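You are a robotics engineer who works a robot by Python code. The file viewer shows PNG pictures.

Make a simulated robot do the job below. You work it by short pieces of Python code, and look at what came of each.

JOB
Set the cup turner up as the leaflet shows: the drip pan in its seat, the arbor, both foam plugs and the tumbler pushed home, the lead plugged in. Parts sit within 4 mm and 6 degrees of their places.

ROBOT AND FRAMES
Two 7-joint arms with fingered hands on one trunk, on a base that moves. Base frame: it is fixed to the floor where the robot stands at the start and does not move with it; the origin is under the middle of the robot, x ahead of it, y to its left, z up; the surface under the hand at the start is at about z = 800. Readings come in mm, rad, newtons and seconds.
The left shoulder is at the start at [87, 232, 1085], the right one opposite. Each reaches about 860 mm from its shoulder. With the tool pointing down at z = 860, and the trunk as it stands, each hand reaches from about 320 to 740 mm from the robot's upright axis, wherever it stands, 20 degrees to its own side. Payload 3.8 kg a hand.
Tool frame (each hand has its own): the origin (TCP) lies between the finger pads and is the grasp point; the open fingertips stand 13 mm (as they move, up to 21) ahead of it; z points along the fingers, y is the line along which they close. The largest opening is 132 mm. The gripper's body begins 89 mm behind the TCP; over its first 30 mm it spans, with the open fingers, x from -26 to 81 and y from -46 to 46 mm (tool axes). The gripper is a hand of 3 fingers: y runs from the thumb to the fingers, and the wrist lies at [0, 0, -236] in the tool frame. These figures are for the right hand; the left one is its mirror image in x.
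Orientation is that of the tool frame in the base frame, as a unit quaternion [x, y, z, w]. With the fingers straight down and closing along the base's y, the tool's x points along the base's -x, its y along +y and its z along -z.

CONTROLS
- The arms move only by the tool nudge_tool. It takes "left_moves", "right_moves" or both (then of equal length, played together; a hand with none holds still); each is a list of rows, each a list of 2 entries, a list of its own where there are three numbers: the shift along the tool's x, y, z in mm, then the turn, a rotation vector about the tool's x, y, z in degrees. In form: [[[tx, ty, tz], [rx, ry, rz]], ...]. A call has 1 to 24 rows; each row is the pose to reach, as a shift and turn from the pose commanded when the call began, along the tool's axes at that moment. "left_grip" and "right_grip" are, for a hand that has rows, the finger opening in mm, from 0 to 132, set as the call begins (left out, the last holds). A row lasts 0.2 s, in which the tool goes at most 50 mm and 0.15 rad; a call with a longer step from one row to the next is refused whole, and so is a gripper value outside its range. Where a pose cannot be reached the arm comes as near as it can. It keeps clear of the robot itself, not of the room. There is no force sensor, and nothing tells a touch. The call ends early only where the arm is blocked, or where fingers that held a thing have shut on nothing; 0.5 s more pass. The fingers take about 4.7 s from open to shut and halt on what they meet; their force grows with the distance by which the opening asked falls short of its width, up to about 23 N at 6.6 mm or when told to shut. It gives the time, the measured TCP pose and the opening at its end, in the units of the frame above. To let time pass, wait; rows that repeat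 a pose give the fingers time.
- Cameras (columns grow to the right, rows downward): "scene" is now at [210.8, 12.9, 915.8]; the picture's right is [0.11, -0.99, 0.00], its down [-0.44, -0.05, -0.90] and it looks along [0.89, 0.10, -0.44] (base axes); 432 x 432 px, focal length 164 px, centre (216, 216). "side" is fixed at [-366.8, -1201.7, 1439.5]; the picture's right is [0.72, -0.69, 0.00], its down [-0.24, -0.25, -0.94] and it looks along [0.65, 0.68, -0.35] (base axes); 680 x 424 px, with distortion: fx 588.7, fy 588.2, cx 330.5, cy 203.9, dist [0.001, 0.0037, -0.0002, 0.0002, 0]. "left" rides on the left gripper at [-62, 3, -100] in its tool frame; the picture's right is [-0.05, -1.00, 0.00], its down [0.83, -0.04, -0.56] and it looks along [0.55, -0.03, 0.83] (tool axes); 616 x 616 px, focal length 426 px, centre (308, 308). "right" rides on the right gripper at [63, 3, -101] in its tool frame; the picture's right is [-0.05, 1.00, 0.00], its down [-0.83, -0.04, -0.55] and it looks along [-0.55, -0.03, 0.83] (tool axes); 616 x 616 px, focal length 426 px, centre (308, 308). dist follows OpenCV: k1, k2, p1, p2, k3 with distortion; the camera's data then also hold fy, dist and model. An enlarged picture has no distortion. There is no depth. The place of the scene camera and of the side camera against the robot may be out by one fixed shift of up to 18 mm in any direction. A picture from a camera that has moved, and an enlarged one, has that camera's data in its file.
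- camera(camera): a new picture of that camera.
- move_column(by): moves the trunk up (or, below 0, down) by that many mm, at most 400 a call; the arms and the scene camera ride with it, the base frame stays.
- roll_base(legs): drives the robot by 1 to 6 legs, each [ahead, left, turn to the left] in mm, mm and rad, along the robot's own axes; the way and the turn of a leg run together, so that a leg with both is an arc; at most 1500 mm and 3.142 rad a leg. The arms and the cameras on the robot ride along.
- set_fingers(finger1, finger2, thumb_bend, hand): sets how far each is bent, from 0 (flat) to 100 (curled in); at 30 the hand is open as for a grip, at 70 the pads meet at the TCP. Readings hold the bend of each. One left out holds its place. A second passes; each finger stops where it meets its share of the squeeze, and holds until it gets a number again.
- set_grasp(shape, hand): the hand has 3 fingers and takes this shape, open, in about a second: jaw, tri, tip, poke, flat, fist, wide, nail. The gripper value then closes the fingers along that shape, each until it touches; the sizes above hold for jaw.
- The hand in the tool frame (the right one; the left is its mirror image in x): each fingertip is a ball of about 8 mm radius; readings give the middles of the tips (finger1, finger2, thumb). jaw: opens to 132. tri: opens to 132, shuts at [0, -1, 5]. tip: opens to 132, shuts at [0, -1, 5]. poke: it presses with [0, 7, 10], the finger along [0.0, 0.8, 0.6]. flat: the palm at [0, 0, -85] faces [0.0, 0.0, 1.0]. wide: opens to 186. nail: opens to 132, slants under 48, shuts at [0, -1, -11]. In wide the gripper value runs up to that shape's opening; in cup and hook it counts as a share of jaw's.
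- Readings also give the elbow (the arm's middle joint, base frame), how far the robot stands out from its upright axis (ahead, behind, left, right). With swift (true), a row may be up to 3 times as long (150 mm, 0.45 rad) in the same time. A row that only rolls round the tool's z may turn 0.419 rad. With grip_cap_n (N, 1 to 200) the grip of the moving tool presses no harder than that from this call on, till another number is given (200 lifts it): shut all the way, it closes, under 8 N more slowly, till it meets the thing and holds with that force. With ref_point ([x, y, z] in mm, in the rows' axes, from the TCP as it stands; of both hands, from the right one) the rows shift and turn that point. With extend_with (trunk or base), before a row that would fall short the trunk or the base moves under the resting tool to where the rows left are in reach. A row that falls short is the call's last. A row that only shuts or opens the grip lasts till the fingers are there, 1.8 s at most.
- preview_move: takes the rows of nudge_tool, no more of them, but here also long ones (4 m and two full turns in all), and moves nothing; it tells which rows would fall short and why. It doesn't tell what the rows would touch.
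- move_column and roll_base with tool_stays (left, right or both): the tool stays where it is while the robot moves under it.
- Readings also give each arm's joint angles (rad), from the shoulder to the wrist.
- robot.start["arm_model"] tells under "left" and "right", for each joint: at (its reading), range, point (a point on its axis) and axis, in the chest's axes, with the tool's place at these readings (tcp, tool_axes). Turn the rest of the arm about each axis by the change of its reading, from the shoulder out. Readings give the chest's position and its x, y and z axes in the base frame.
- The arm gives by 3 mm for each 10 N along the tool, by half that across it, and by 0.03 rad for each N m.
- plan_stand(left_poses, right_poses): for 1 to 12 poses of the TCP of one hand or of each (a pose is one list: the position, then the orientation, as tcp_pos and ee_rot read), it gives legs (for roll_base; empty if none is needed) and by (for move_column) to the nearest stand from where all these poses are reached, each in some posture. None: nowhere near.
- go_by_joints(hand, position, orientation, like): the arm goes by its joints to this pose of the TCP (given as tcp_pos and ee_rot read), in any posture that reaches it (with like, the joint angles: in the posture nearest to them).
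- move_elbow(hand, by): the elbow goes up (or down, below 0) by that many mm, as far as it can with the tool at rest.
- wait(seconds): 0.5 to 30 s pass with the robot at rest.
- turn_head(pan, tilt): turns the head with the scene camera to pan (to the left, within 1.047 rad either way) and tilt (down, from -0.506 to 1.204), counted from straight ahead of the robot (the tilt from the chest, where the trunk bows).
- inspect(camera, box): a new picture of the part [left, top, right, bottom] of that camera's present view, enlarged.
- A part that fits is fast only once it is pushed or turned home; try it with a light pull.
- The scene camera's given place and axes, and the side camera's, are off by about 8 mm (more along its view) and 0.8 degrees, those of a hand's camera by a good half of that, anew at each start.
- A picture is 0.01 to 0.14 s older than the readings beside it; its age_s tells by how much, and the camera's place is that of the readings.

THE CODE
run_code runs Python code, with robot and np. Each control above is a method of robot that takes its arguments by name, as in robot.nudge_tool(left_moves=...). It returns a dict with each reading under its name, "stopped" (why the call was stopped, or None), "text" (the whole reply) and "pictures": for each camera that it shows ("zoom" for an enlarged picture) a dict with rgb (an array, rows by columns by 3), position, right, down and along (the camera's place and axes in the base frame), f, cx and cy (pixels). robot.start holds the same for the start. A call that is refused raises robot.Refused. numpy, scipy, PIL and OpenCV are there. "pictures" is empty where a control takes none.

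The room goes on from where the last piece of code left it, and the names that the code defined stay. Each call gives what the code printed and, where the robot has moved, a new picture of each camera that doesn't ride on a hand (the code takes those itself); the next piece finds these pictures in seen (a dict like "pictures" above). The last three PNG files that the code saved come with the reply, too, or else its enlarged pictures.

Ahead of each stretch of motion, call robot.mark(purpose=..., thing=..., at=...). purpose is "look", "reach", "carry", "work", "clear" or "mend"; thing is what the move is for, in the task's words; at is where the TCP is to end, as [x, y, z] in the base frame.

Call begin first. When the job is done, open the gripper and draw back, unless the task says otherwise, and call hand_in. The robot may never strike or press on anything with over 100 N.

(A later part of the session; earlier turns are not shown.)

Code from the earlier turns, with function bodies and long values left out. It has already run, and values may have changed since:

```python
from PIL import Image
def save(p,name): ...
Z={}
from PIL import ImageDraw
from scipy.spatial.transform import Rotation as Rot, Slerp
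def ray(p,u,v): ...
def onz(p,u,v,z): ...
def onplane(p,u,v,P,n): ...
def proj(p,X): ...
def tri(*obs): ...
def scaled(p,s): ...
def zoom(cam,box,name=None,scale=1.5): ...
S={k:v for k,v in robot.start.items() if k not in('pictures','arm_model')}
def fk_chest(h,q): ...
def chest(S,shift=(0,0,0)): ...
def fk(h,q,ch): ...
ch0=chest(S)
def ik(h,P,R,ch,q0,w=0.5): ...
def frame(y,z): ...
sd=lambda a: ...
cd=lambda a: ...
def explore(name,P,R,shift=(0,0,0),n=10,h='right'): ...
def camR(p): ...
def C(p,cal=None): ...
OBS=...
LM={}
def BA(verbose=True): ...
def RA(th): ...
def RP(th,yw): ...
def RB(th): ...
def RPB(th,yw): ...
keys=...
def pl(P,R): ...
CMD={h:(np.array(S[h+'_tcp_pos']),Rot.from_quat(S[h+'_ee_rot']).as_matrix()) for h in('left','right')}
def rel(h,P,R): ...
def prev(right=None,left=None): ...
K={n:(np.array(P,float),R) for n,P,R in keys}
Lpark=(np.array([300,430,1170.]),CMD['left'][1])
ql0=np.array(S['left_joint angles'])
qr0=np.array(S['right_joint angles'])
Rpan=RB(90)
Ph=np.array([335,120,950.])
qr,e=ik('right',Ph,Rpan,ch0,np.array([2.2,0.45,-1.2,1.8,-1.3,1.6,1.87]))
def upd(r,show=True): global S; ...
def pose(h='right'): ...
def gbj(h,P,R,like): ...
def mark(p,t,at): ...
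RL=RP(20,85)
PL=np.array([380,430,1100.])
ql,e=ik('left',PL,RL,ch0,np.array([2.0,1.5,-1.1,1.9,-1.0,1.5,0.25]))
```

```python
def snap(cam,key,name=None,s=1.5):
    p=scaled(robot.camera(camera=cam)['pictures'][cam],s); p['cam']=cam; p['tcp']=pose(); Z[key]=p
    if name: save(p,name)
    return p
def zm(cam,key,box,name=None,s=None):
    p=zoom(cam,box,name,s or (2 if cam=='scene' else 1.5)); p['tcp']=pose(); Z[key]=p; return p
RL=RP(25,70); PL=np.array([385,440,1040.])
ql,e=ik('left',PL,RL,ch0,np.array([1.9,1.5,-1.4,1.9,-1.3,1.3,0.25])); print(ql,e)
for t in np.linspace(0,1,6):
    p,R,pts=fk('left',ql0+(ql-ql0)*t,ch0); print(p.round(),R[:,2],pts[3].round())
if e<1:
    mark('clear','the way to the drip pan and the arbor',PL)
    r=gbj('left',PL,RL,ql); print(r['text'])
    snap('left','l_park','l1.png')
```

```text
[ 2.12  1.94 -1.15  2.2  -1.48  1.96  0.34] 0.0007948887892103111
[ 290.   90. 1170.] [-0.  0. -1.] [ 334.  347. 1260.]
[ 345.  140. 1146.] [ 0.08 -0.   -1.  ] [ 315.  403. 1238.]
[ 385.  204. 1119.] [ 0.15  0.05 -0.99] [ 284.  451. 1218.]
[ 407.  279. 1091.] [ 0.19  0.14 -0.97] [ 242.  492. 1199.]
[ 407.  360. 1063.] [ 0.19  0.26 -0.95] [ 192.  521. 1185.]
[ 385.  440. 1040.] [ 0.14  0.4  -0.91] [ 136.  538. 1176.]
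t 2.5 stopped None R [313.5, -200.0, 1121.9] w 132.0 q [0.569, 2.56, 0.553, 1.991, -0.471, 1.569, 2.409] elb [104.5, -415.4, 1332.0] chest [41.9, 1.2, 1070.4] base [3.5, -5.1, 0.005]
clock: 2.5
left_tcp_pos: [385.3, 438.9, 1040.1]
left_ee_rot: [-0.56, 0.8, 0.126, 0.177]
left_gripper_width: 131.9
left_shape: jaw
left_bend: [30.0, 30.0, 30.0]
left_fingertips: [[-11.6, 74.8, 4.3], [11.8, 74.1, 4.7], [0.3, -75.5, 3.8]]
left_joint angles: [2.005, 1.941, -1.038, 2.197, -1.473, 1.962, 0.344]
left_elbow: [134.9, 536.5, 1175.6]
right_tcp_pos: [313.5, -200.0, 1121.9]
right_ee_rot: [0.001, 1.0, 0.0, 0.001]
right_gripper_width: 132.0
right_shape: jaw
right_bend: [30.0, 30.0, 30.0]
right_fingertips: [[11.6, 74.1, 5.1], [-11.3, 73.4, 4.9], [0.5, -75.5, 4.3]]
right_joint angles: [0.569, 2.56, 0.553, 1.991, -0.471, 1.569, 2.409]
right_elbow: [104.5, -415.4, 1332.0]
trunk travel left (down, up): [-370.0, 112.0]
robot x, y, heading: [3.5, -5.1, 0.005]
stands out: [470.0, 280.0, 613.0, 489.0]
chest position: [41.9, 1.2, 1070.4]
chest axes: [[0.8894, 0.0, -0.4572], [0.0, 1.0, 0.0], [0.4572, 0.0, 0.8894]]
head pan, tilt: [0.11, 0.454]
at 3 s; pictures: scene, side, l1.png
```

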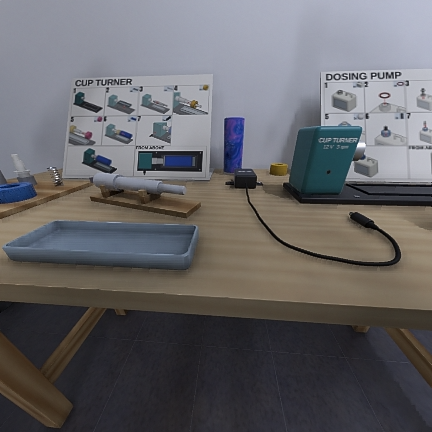

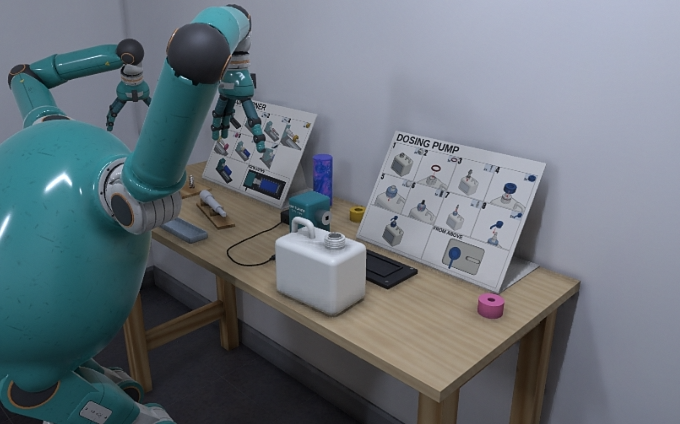

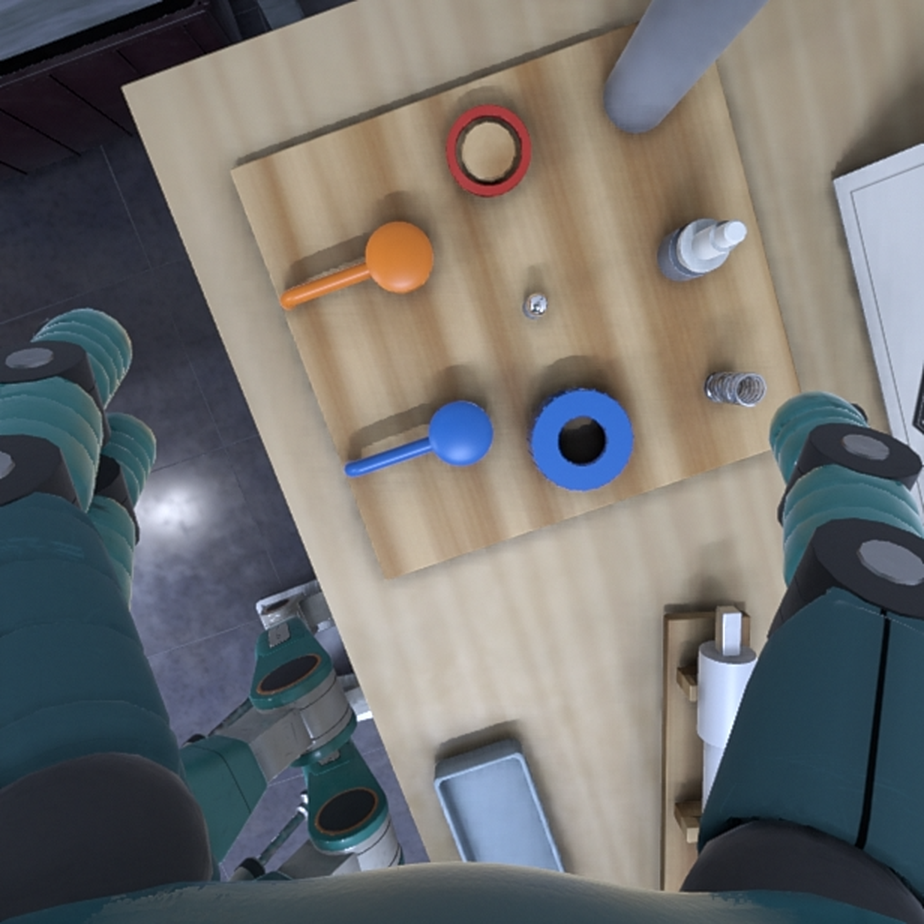

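```python
zm('left','l_arb',[400,380,540,520],'l2.png')
Ph=np.array([331,126,940.])
qr,e=ik('right',Ph,Rpan,chest(S),np.array([2.25,0.4,-1.25,1.8,-1.3,1.6,1.87])); print(qr,e)
mark('reach','drip pan',[331,128,824])
r=gbj('right',Ph,Rpan,qr)
snap('right','r_pan','l1.png');
```

```text
[ 2.29  0.38 -1.24  1.75 -1.33  1.6   1.86] 8.943331560655387e-05
Traceback (most recent call last):
  File "code20", line 6, in <module>
    r=gbj('right',Ph,Rpan,qr)
  File "code18", line 9, in gbj
    r=robot.go_by_joints(hand=h,position=[float(x) for x in P],orientation=[float(x) for x in Rot.from_matrix(R).as_quat()],like=[float(x) for x in like])
Refused: it found no way there; nothing moved
at 3 s; pictures: scene, side, l2.png
```

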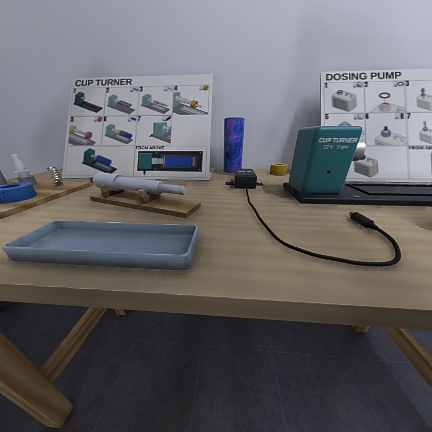

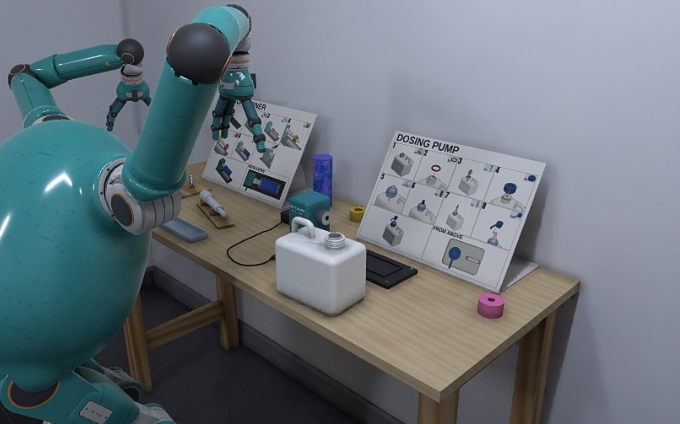

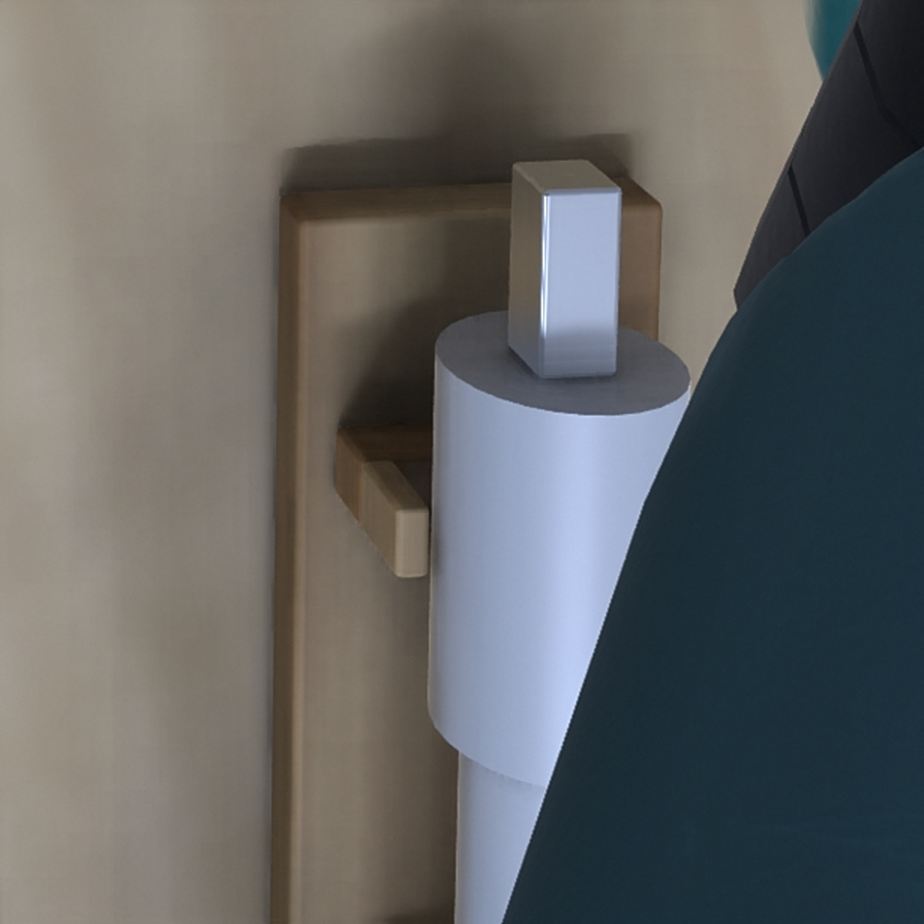

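```python
Pm=np.array([410,-160,1040.])
qr,e=ik('right',Pm,Rpan,chest(S),np.array([2.1,1.2,-1.25,1.9,-1.3,1.6,1.2])); print(qr,e)
for t in np.linspace(0,1,6):
    p,R,pts=fk('right',qr0+(qr-qr0)*t,ch0); print(p.round(),R[:,2],pts[3].round())
r=gbj('right',Pm,Rpan,qr)
snap('right','r_mid','l1.png');
prev([(Ph,Rpan),(np.array([331,128,822]),Rpan)])
prev([(Ph,Rpan),K['arb']])
```

```text
[ 2.27  1.28 -1.17  2.01 -1.08  1.78  1.29] 0.00035728573477789526
[ 312. -201. 1122.] [-0. -0. -1.] [ 103. -413. 1331.]
[ 330. -272. 1130.] [ 0.1   0.17 -0.98] [  81. -486. 1272.]
[ 351. -298. 1104.] [ 0.09  0.31 -0.95] [ 108. -530. 1204.]
[ 379. -273. 1071.] [ 0.01  0.36 -0.93] [ 175. -536. 1158.]
[ 400. -217. 1048.] [-0.05  0.25 -0.97] [ 255. -501. 1156.]
[ 409. -162. 1039.] [-0. -0. -1.] [ 313. -434. 1199.]
t 6.3 stopped None R [410.2, -160.6, 1039.2] w 132.0 q [2.251, 1.271, -1.134, 2.011, -1.084, 1.803, 1.307] elb [313.7, -431.2, 1195.5] chest [42.7, 0.3, 1069.4] base [3.5, -5.1, 0.005]
every row is in reach
right fingertips at the last pose, as now bent (base frame): [[257.0, 114.0, 817.0], [257.0, 138.0, 817.0], [406.0, 130.0, 818.0]]
every row is in reach
right fingertips at the last pose, as now bent (base frame): [[398.0, 203.0, 835.0], [404.0, 227.0, 835.0], [544.0, 175.0, 836.0]]
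at 6 s; pictures: scene, side, l1.png
```

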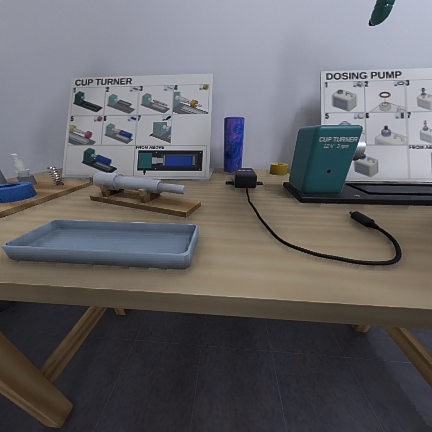

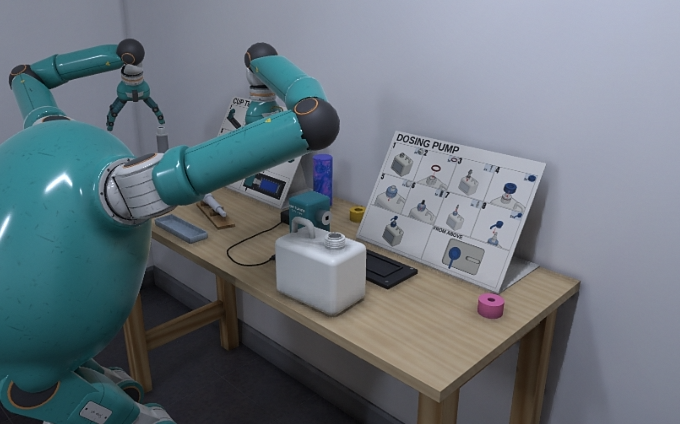

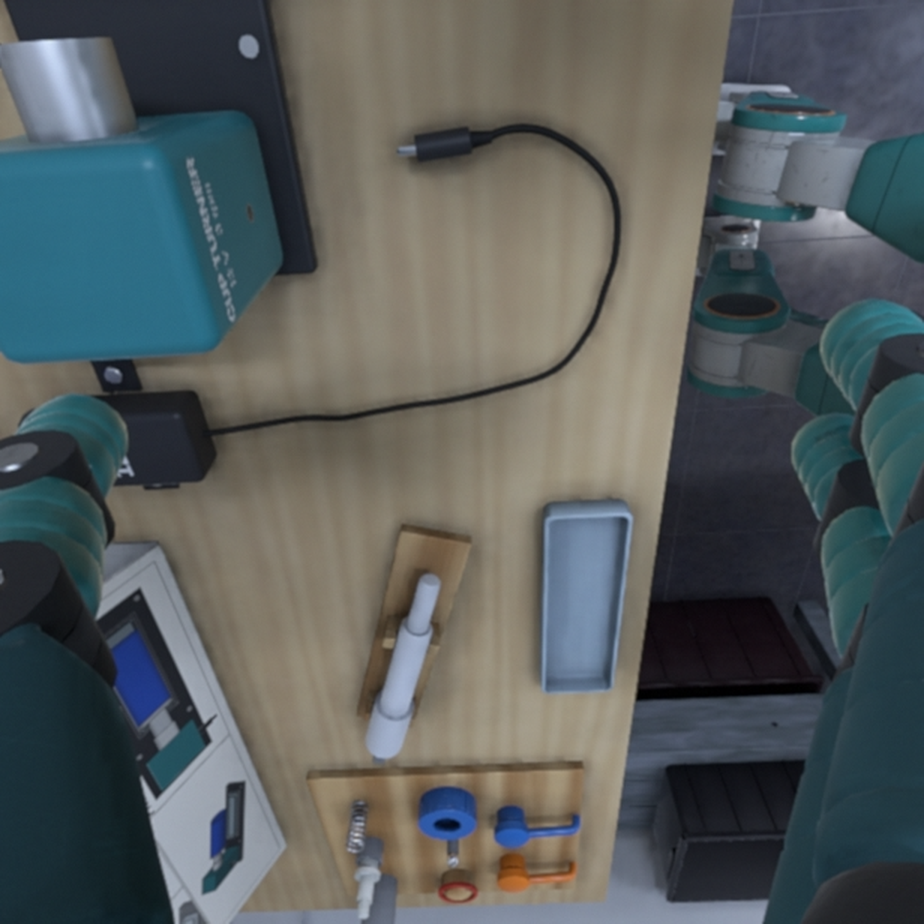

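```python
zm('right','m1',[110,0,330,220],'l1.png');zm('right','m2',[40,210,220,390],'l2.png');zm('right','m3',[230,315,430,515],'l3.png');
```

```text
at 6 s; pictures: l1.png, l2.png, l3.png
```

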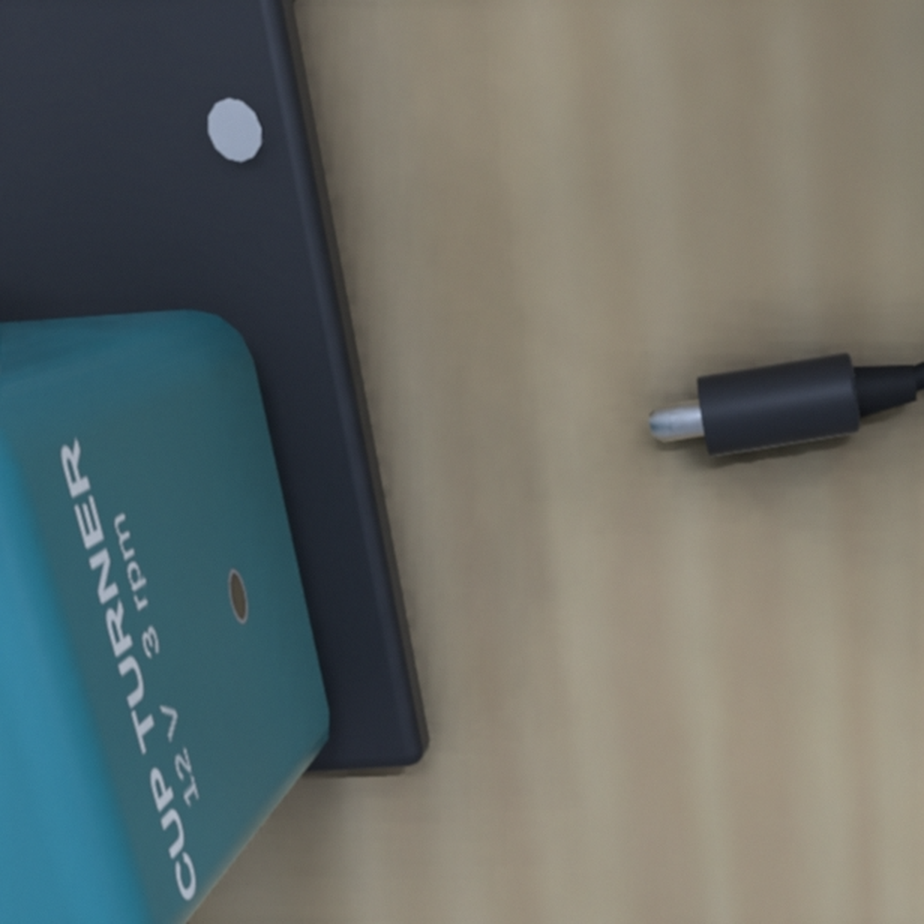

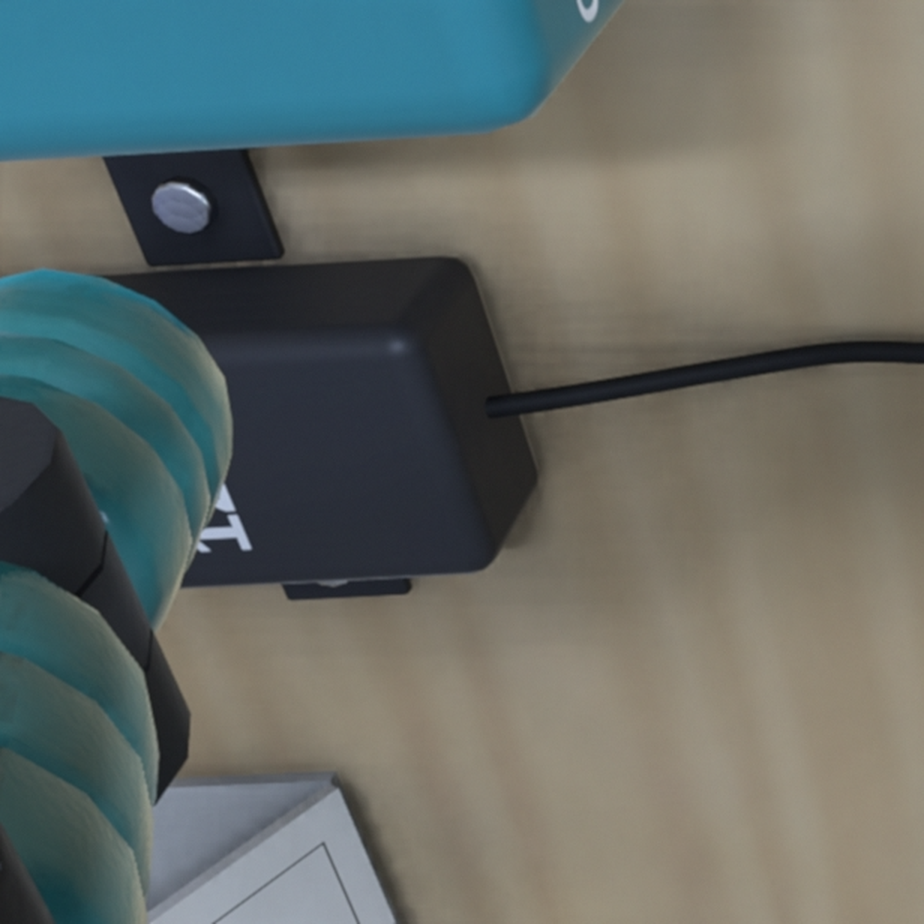

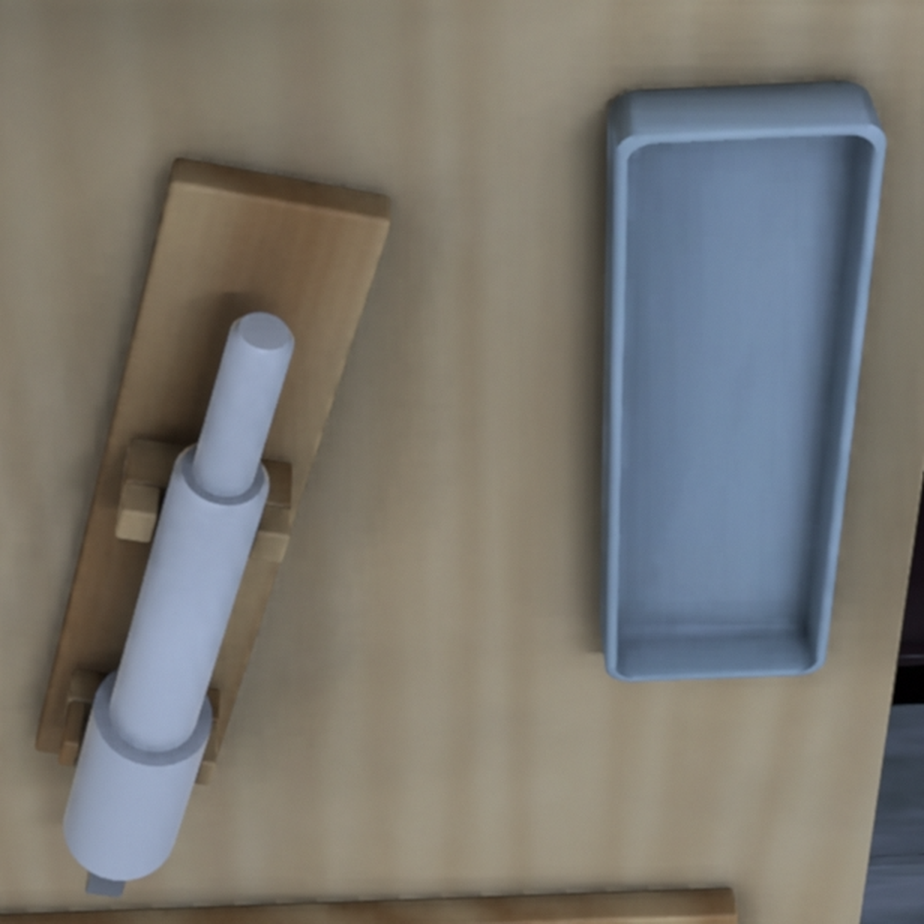

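```python
def add(key,**kw):
    for n,(u,v) in kw.items(): OBS.setdefault(n,[]).append((key,u,v))
add('m1',screw1=(235,130),jack=(238.5,596),txt1=(189,797),ltip=(650,426))
add('r_base',ltip=(727,179)); add('c_mot',ltip=(540,738))
add('m2',ps1=(180.5,208.5),leafc=(337,786))
add('m3',atip=(265.5,331),b1=(391,220),b2=(170,180),b1b=(391,198),pan1=(887,124),pan2=(614,137),pan3=(608,682),pan4=(824,674))
add('l_arb',b3=(300,221))
BA()
def path(h,ways,step=45,rstep=0.14,ease=True):
    pts=[CMD[h]]+[(np.array(P,float),R) for P,R in ways]
    L=[max(np.linalg.norm(b[0]-a[0])/step,Rot.from_matrix(a[1].T@b[1]).magnitude()/rstep,1e-6) for a,b in zip(pts,pts[1:])]
    out=[]
    for i,(a,b) in enumerate(zip(pts,pts[1:])):
        n=int(np.ceil(L[i])); rv=Rot.from_matrix(a[1].T@b[1]).as_rotvec()
        for k in range(1,n+1): out.append((a[0]+(b[0]-a[0])*k/n,a[1]@Rot.from_rotvec(rv*k/n).as_matrix()))
    return out
def smooth(h,ways,step=44,rstep=0.135,rad=1.2):
    # rounded corners, eased ends
    fine=[CMD[h]]+path(h,ways,step/20,rstep/20)
    P=np.array([f[0] for f in fine]); Q=Rot.from_matrix([f[1] for f in fine]).as_quat()
    for i in range(1,len(Q)):
        if Q[i]@Q[i-1]<0: Q[i]*=-1
    X=np.c_[P,Q]; w=int(20*rad); X=np.r_[[X[0]]*(2*w),X,[X[-1]]*(2*w)]
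    X=np.array([X[i:i+2*w+1].mean(0) for i in range(len(X)-2*w)])
    n=int(np.ceil((len(X)-1)/20)); idx=np.round(np.linspace(0,len(X)-1,n+1)[1:]).astype(int)
    return [(X[i,:3],Rot.from_quat(X[i,3:]).as_matrix()) for i in idx]
def run(rows,grip=None,h='right',**kw):
    for i in range(0,len(rows),24):
        ch=rows[i:i+24]; a={h+'_moves':[rel(h,*w) for w in ch]}
        if grip is not None and i==0: a[h+'_grip']=float(grip)
        r=robot.nudge_tool(**a,**kw); upd(r); CMD[h]=ch[-1]
        P,R=pose(h); print('  err',P-CMD[h][0],Rot.from_matrix(R@CMD[h][1].T).as_rotvec(degrees=True),'tips',S[h+'_fingertips'])
        if r['stopped']: print(r['text']); break
    return r
pc=np.mean([LM['pan%d'%i] for i in(1,2,3,4)],0); print(pc, [np.degrees(np.arctan2(-(LM[a]-LM[b])[0],(LM[a]-LM[b])[1])) for a,b in[('pan4','pan1'),('pan3','pan2'),('screw1','screw2')]])
rows=smooth('right',[([345,60,980],Rpan),([pc[0],pc[1],915],Rpan),([pc[0],pc[1],870],Rpan)]); print(len(rows))
prev(rows)
```

```text
jack [ 502.2 -162.8  854.7]  r_mot:0.1 c_mot:0.1 m1:0.1
screw1 [ 501.7 -222.3  812.8]  r_mot:0.2 c_mot:0.0 m1:0.1
screw2 [ 508.2 -462.4  812.8]  r_base:0.1 s_seat:0.2
screw3 [ 599.1 -459.9  812.8]  r_base:0.1 s_seat:0.3
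ps1 [617.8 -64.7 804.9]  r_mot:0.3 c_tum:0.2 m2:0.2
ytop [ 747.9 -141.9  829.6]  r_mot:0.1 c_tum:0.1 s_mot:0.3
ttop [741.5   3.  957.6]  r_tum:0.0 s2:0.2
coup [ 546.7 -226.7  885.3]  r_mot:0.1 s_mot:0.5
atip [438.4  75.1 834.1]  arb:0.2 s_arb:0.4 m3:0.3
b1 [411.1  66.4 807.9]  arb:0.5 s_arb:0.5 r_plug:1.8 m3:0.3
b1b [410.9  67.5 799.7]  arb:0.1 s_arb:0.3 m3:0.1
b2 [459.5  54.3 807.9]  arb:0.3 s_arb:0.3 m3:0.3
b3 [467.8 272.5 807.9]  arb:0.2 s_arb:0.4 l_arb:0.1
pan1 [305.9  36.5 816.3]  l_pan:0.3 c_pan:0.2 s_arb:0.2 r_plug:1.0 m3:0.6
pan2 [363.2  38.7 816.3]  l_pan:0.3 c_pan:0.2 s_arb:1.2 r_plug:1.0 m3:0.7
pan3 [357.2 219.7 816.3]  l_pan:0.4 c_pan:0.2 m3:0.1
pan4 [301.1 217.8 816.2]  l_pan:0.4 c_pan:0.4 m3:0.2
leafc [629.9  64.5 803.9]  r_tum:1.2 c_tum:0.4 s_mot:1.9 m2:0.9
leafd [ 647.9 -229.5  803.9]  r_mot:0.1 s_mot:0.4
txt1 [ 501.6 -145.1  894.6]  r_mot:0.1 c_mot:0.4 s_mot:0.5 m1:0.5
ltip [ 442.  -178.   805.2]  m1:0.1 r_base:0.4 c_mot:0.2
{'left': array([ 0.18,  1.39, -7.57, -0.  ,  0.17, -0.1 ]), 'right': array([-1.35,  0.98, -2.96, -0.21, -0.09,  0.08]), 'scene': array([ 2.93,  3.31, -5.73, -0.08,  0.19,  0.28]), 'side': array([  4.4 ,   9.74, -25.85,  -0.22,  -0.32,  -0.31]), 'sshift': array([-8.54, -9.35, -5.11])} 29.55602456881051
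[331.88 128.16 816.31] [np.float64(1.5186041268272412), np.float64(1.9036548051165787), np.float64(1.5523795630771062)]
12
every row is in reach
right fingertips at the last pose, as now bent (base frame): [[258.0, 114.0, 865.0], [258.0, 138.0, 865.0], [407.0, 130.0, 866.0]]
at 6 s; pictures: scene, side
```

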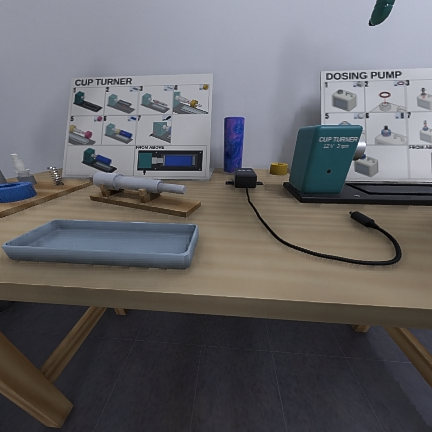

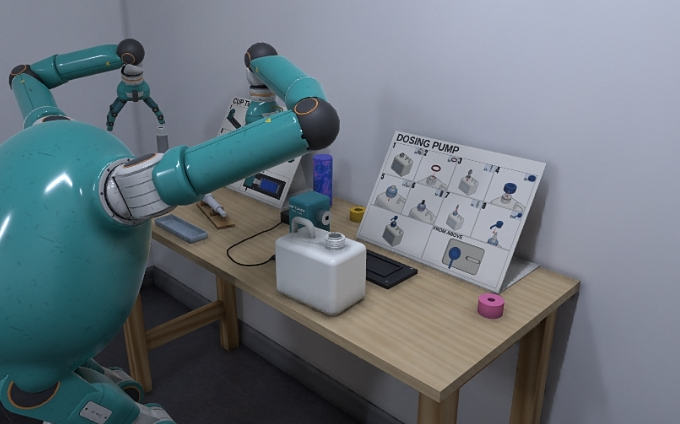

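```python
mark('reach','drip pan',[332,128,824])
run(rows,grip=80)
snap('right','r_pan','l1.png'); zm('scene','c_pan2',[0,110,210,320],'l2.png');
```

```text
t 9.1 stopped None R [332.7, 129.5, 869.7] w 78.6 q [2.264, 0.354, -1.414, 1.778, -1.391, 1.433, 1.871] elb [394.1, -159.1, 1145.7] chest [42.7, 0.2, 1069.1] base [3.5, -5.1, 0.005]
  err [ 0.82  1.34 -0.3 ] [-0.16 -0.   -0.25] tips [[12.5, 48.4, 5.4], [-12.5, 47.9, 5.5], [1.0, -49.3, 4.1]]
at 9 s; pictures: scene, side, l1.png, l2.png
```

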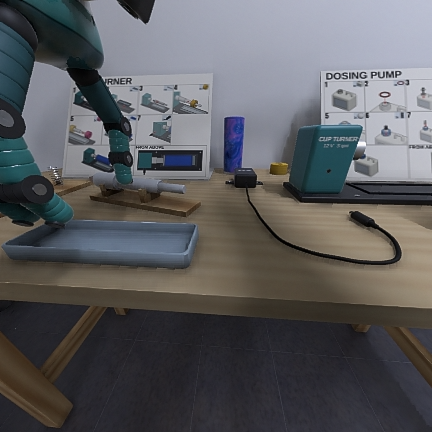

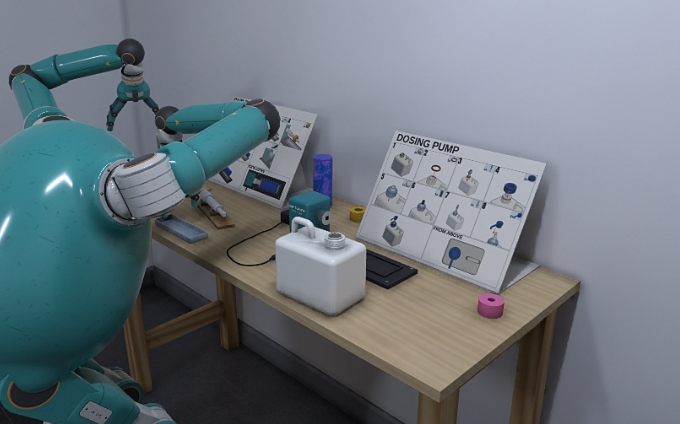

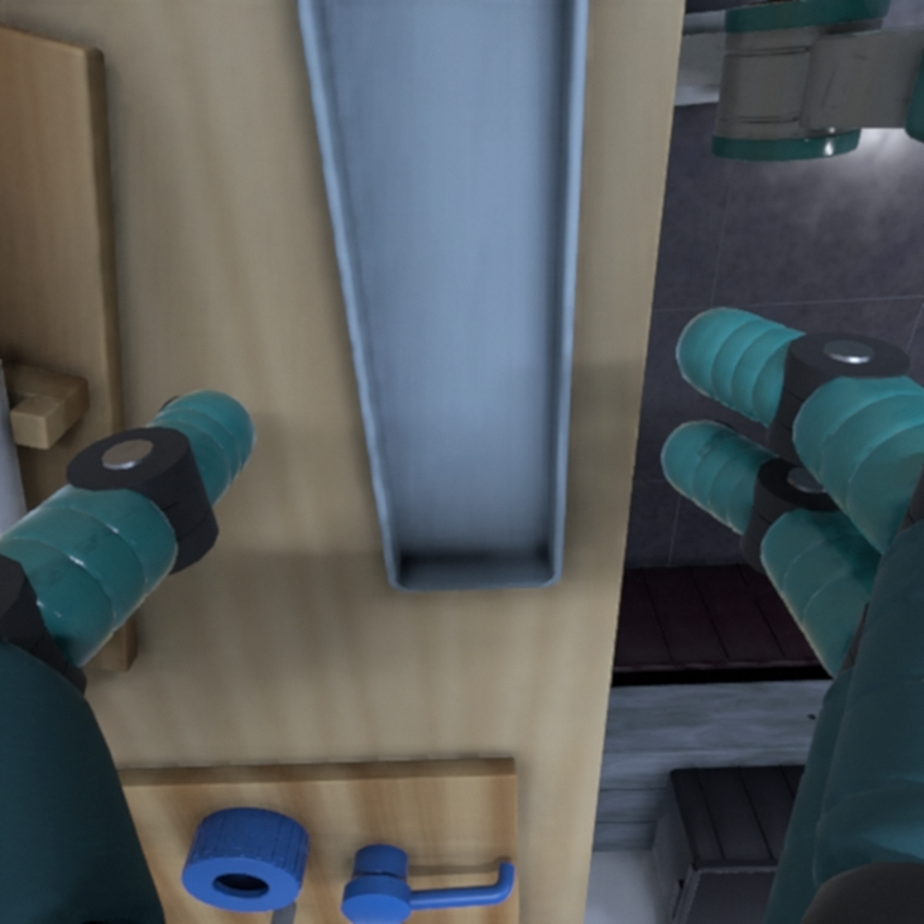

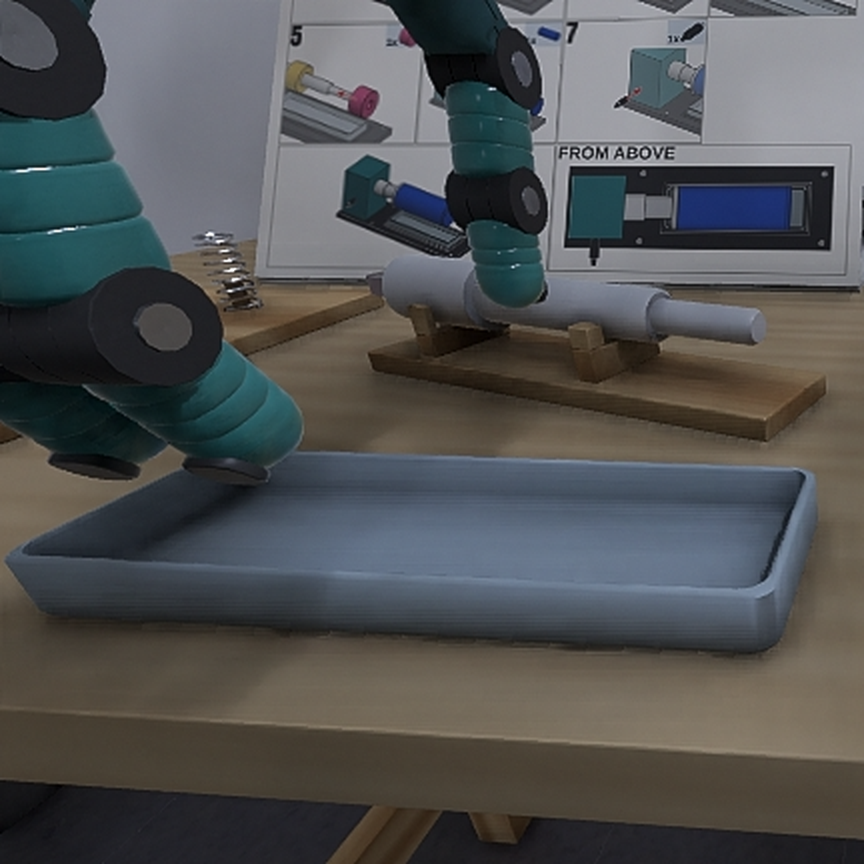

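```python
def circ(c,n,r,N=48):
    n=np.array(n,float)/np.linalg.norm(n); a=np.cross(n,[0.3,0.2,0.93]); a/=np.linalg.norm(a); b=np.cross(n,a)
    t=np.linspace(0,2*np.pi,N+1); return np.array(c)+r*(np.outer(np.cos(t),a)+np.outer(np.sin(t),b))
def over(key,curves,name,pts=()):
    p=C(key); im=Image.fromarray(np.asarray(p['rgb']).astype(np.uint8)); d=ImageDraw.Draw(im)
    cols=['red','yellow','lime','cyan','magenta','orange']
    for i,c in enumerate(curves): d.line([tuple(x) for x in proj(p,np.array(c))-0.5],fill=cols[i%6],width=1)
    for X in pts:
        u,v=proj(p,X)-0.5; d.line([u-6,v,u+6,v],fill='red'); d.line([u,v-6,u,v+6],fill='red')
    im.save(name)
def tips():
    P,R=pose(); return np.array(S['right_fingertips'])@R.T+P
add('r_pan',pan3=(391,590),pan4=(562,586),b1=(87,50),b1b=(104,51),b3=(128,671))
ZFIX={}
BA()
T=tips(); p=C('r_pan')
over('r_pan',[circ(t,t-p['position'],8) for t in T]+[[LM['pan%d'%i] for i in(1,2,3,4,1)]],'l1.png')
p=C('c_pan2')
over('c_pan2',[circ(t,t-p['position'],8) for t in T]+[[LM['pan%d'%i] for i in(1,2,3,4,1)]],'l2.png')
print(Z['c_pan2']['position'],Z['c_pan2']['along']*100,Z['c_pan']['along']*100)
```

```text
jack [ 501.5 -163.4  853. ]  r_mot:0.2 c_mot:0.1 m1:0.2
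screw1 [ 500.9 -222.6  811.3]  r_mot:0.0 c_mot:0.1 m1:0.0
screw2 [ 507.3 -462.1  811.3]  r_base:0.1 s_seat:0.3
screw3 [ 598.2 -460.   811.4]  r_base:0.2 s_seat:0.4
ps1 [617.1 -65.8 803.4]  r_mot:0.6 c_tum:0.3 m2:0.2
ytop [ 747.7 -143.   827.8]  r_mot:0.2 c_tum:0.2 s_mot:0.6
ttop [741.6   2.2 955.4]  r_tum:0.0 s2:0.2
coup [ 546.1 -227.1  883.3]  r_mot:0.1 s_mot:0.2
atip [438.7  73.7 832.6]  arb:0.3 s_arb:0.4 m3:0.3
b1 [411.2  65.4 806.4]  arb:0.5 s_arb:0.6 r_plug:2.4 m3:0.3 r_pan:0.4
b1b [411.2  66.  798.4]  arb:0.3 s_arb:0.3 m3:0.2 r_pan:0.2
b2 [459.7  53.  806.4]  arb:0.4 s_arb:0.3 m3:0.2
b3 [468.8 271.  806.3]  arb:0.5 s_arb:0.6 l_arb:0.1 r_pan:0.7
pan1 [306.6  35.3 814.7]  l_pan:0.2 c_pan:0.3 s_arb:0.0 r_plug:1.1 m3:0.7
pan2 [363.9  37.5 814.8]  l_pan:0.2 c_pan:0.2 s_arb:1.4 r_plug:0.7 m3:0.6
pan3 [358.7 219.6 814.7]  l_pan:0.3 c_pan:0.2 m3:0.7 r_pan:0.7
pan4 [302.1 217.9 814.7]  l_pan:0.4 c_pan:0.8 m3:0.4 r_pan:1.5
leafc [629.6  63.1 802.4]  r_tum:1.3 c_tum:0.4 s_mot:2.0 m2:1.0
leafd [ 647.4 -230.2  802.4]  r_mot:0.2 s_mot:0.5
txt1 [ 500.9 -145.9  892.7]  r_mot:0.4 c_mot:0.4 s_mot:0.7 m1:0.3
ltip [ 441.6 -178.5  803.8]  m1:0.1 r_base:0.5 c_mot:0.3
{'left': array([ 1.3 ,  1.09, -9.17, -0.03,  0.07,  0.01]), 'right': array([-0.82, -2.34, -0.36, -0.45, -0.21,  0.15]), 'scene': array([ 3.19,  3.6 , -5.21, -0.13,  0.19,  0.36]), 'side': array([  1.42,  11.93, -22.07,  -0.21,  -0.2 ,  -0.28]), 'sshift': array([ -8.27, -10.27,  -6.01])} 44.28795218860621
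[210.7  12.9 915.3] [ 89.36   9.87 -43.79] [ 89.36   9.87 -43.79]
at 9 s; pictures: l1.png, l2.png
```

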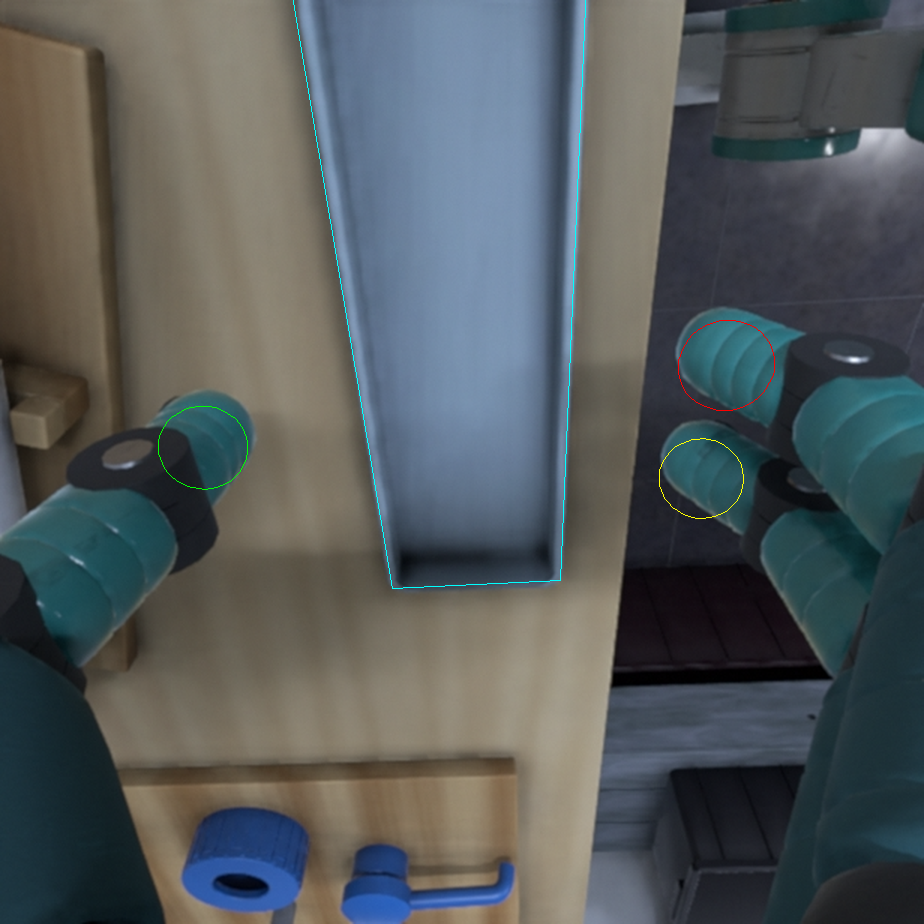

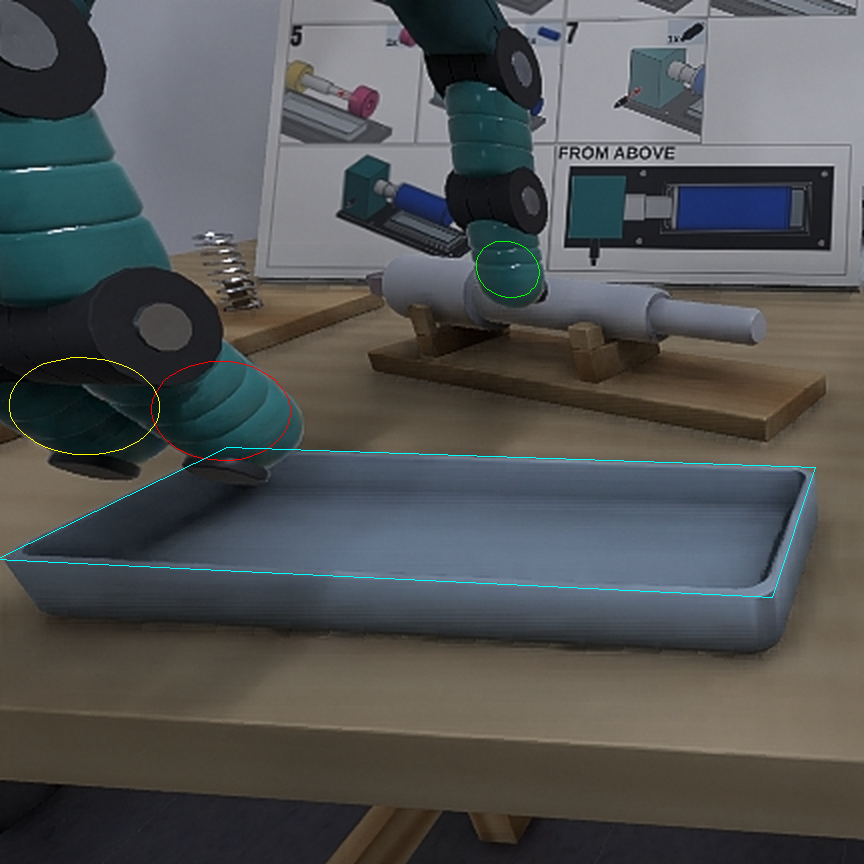

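```python
zm('right','t1',[420,190,570,340],'l1.png'); zm('right','t2',[70,230,190,350],'l2.png'); zm('right','p1',[230,290,400,460],'l3.png');
TIP0=np.array(S['right_fingertips'])
```

```text
at 9 s; pictures: l1.png, l2.png, l3.png
```

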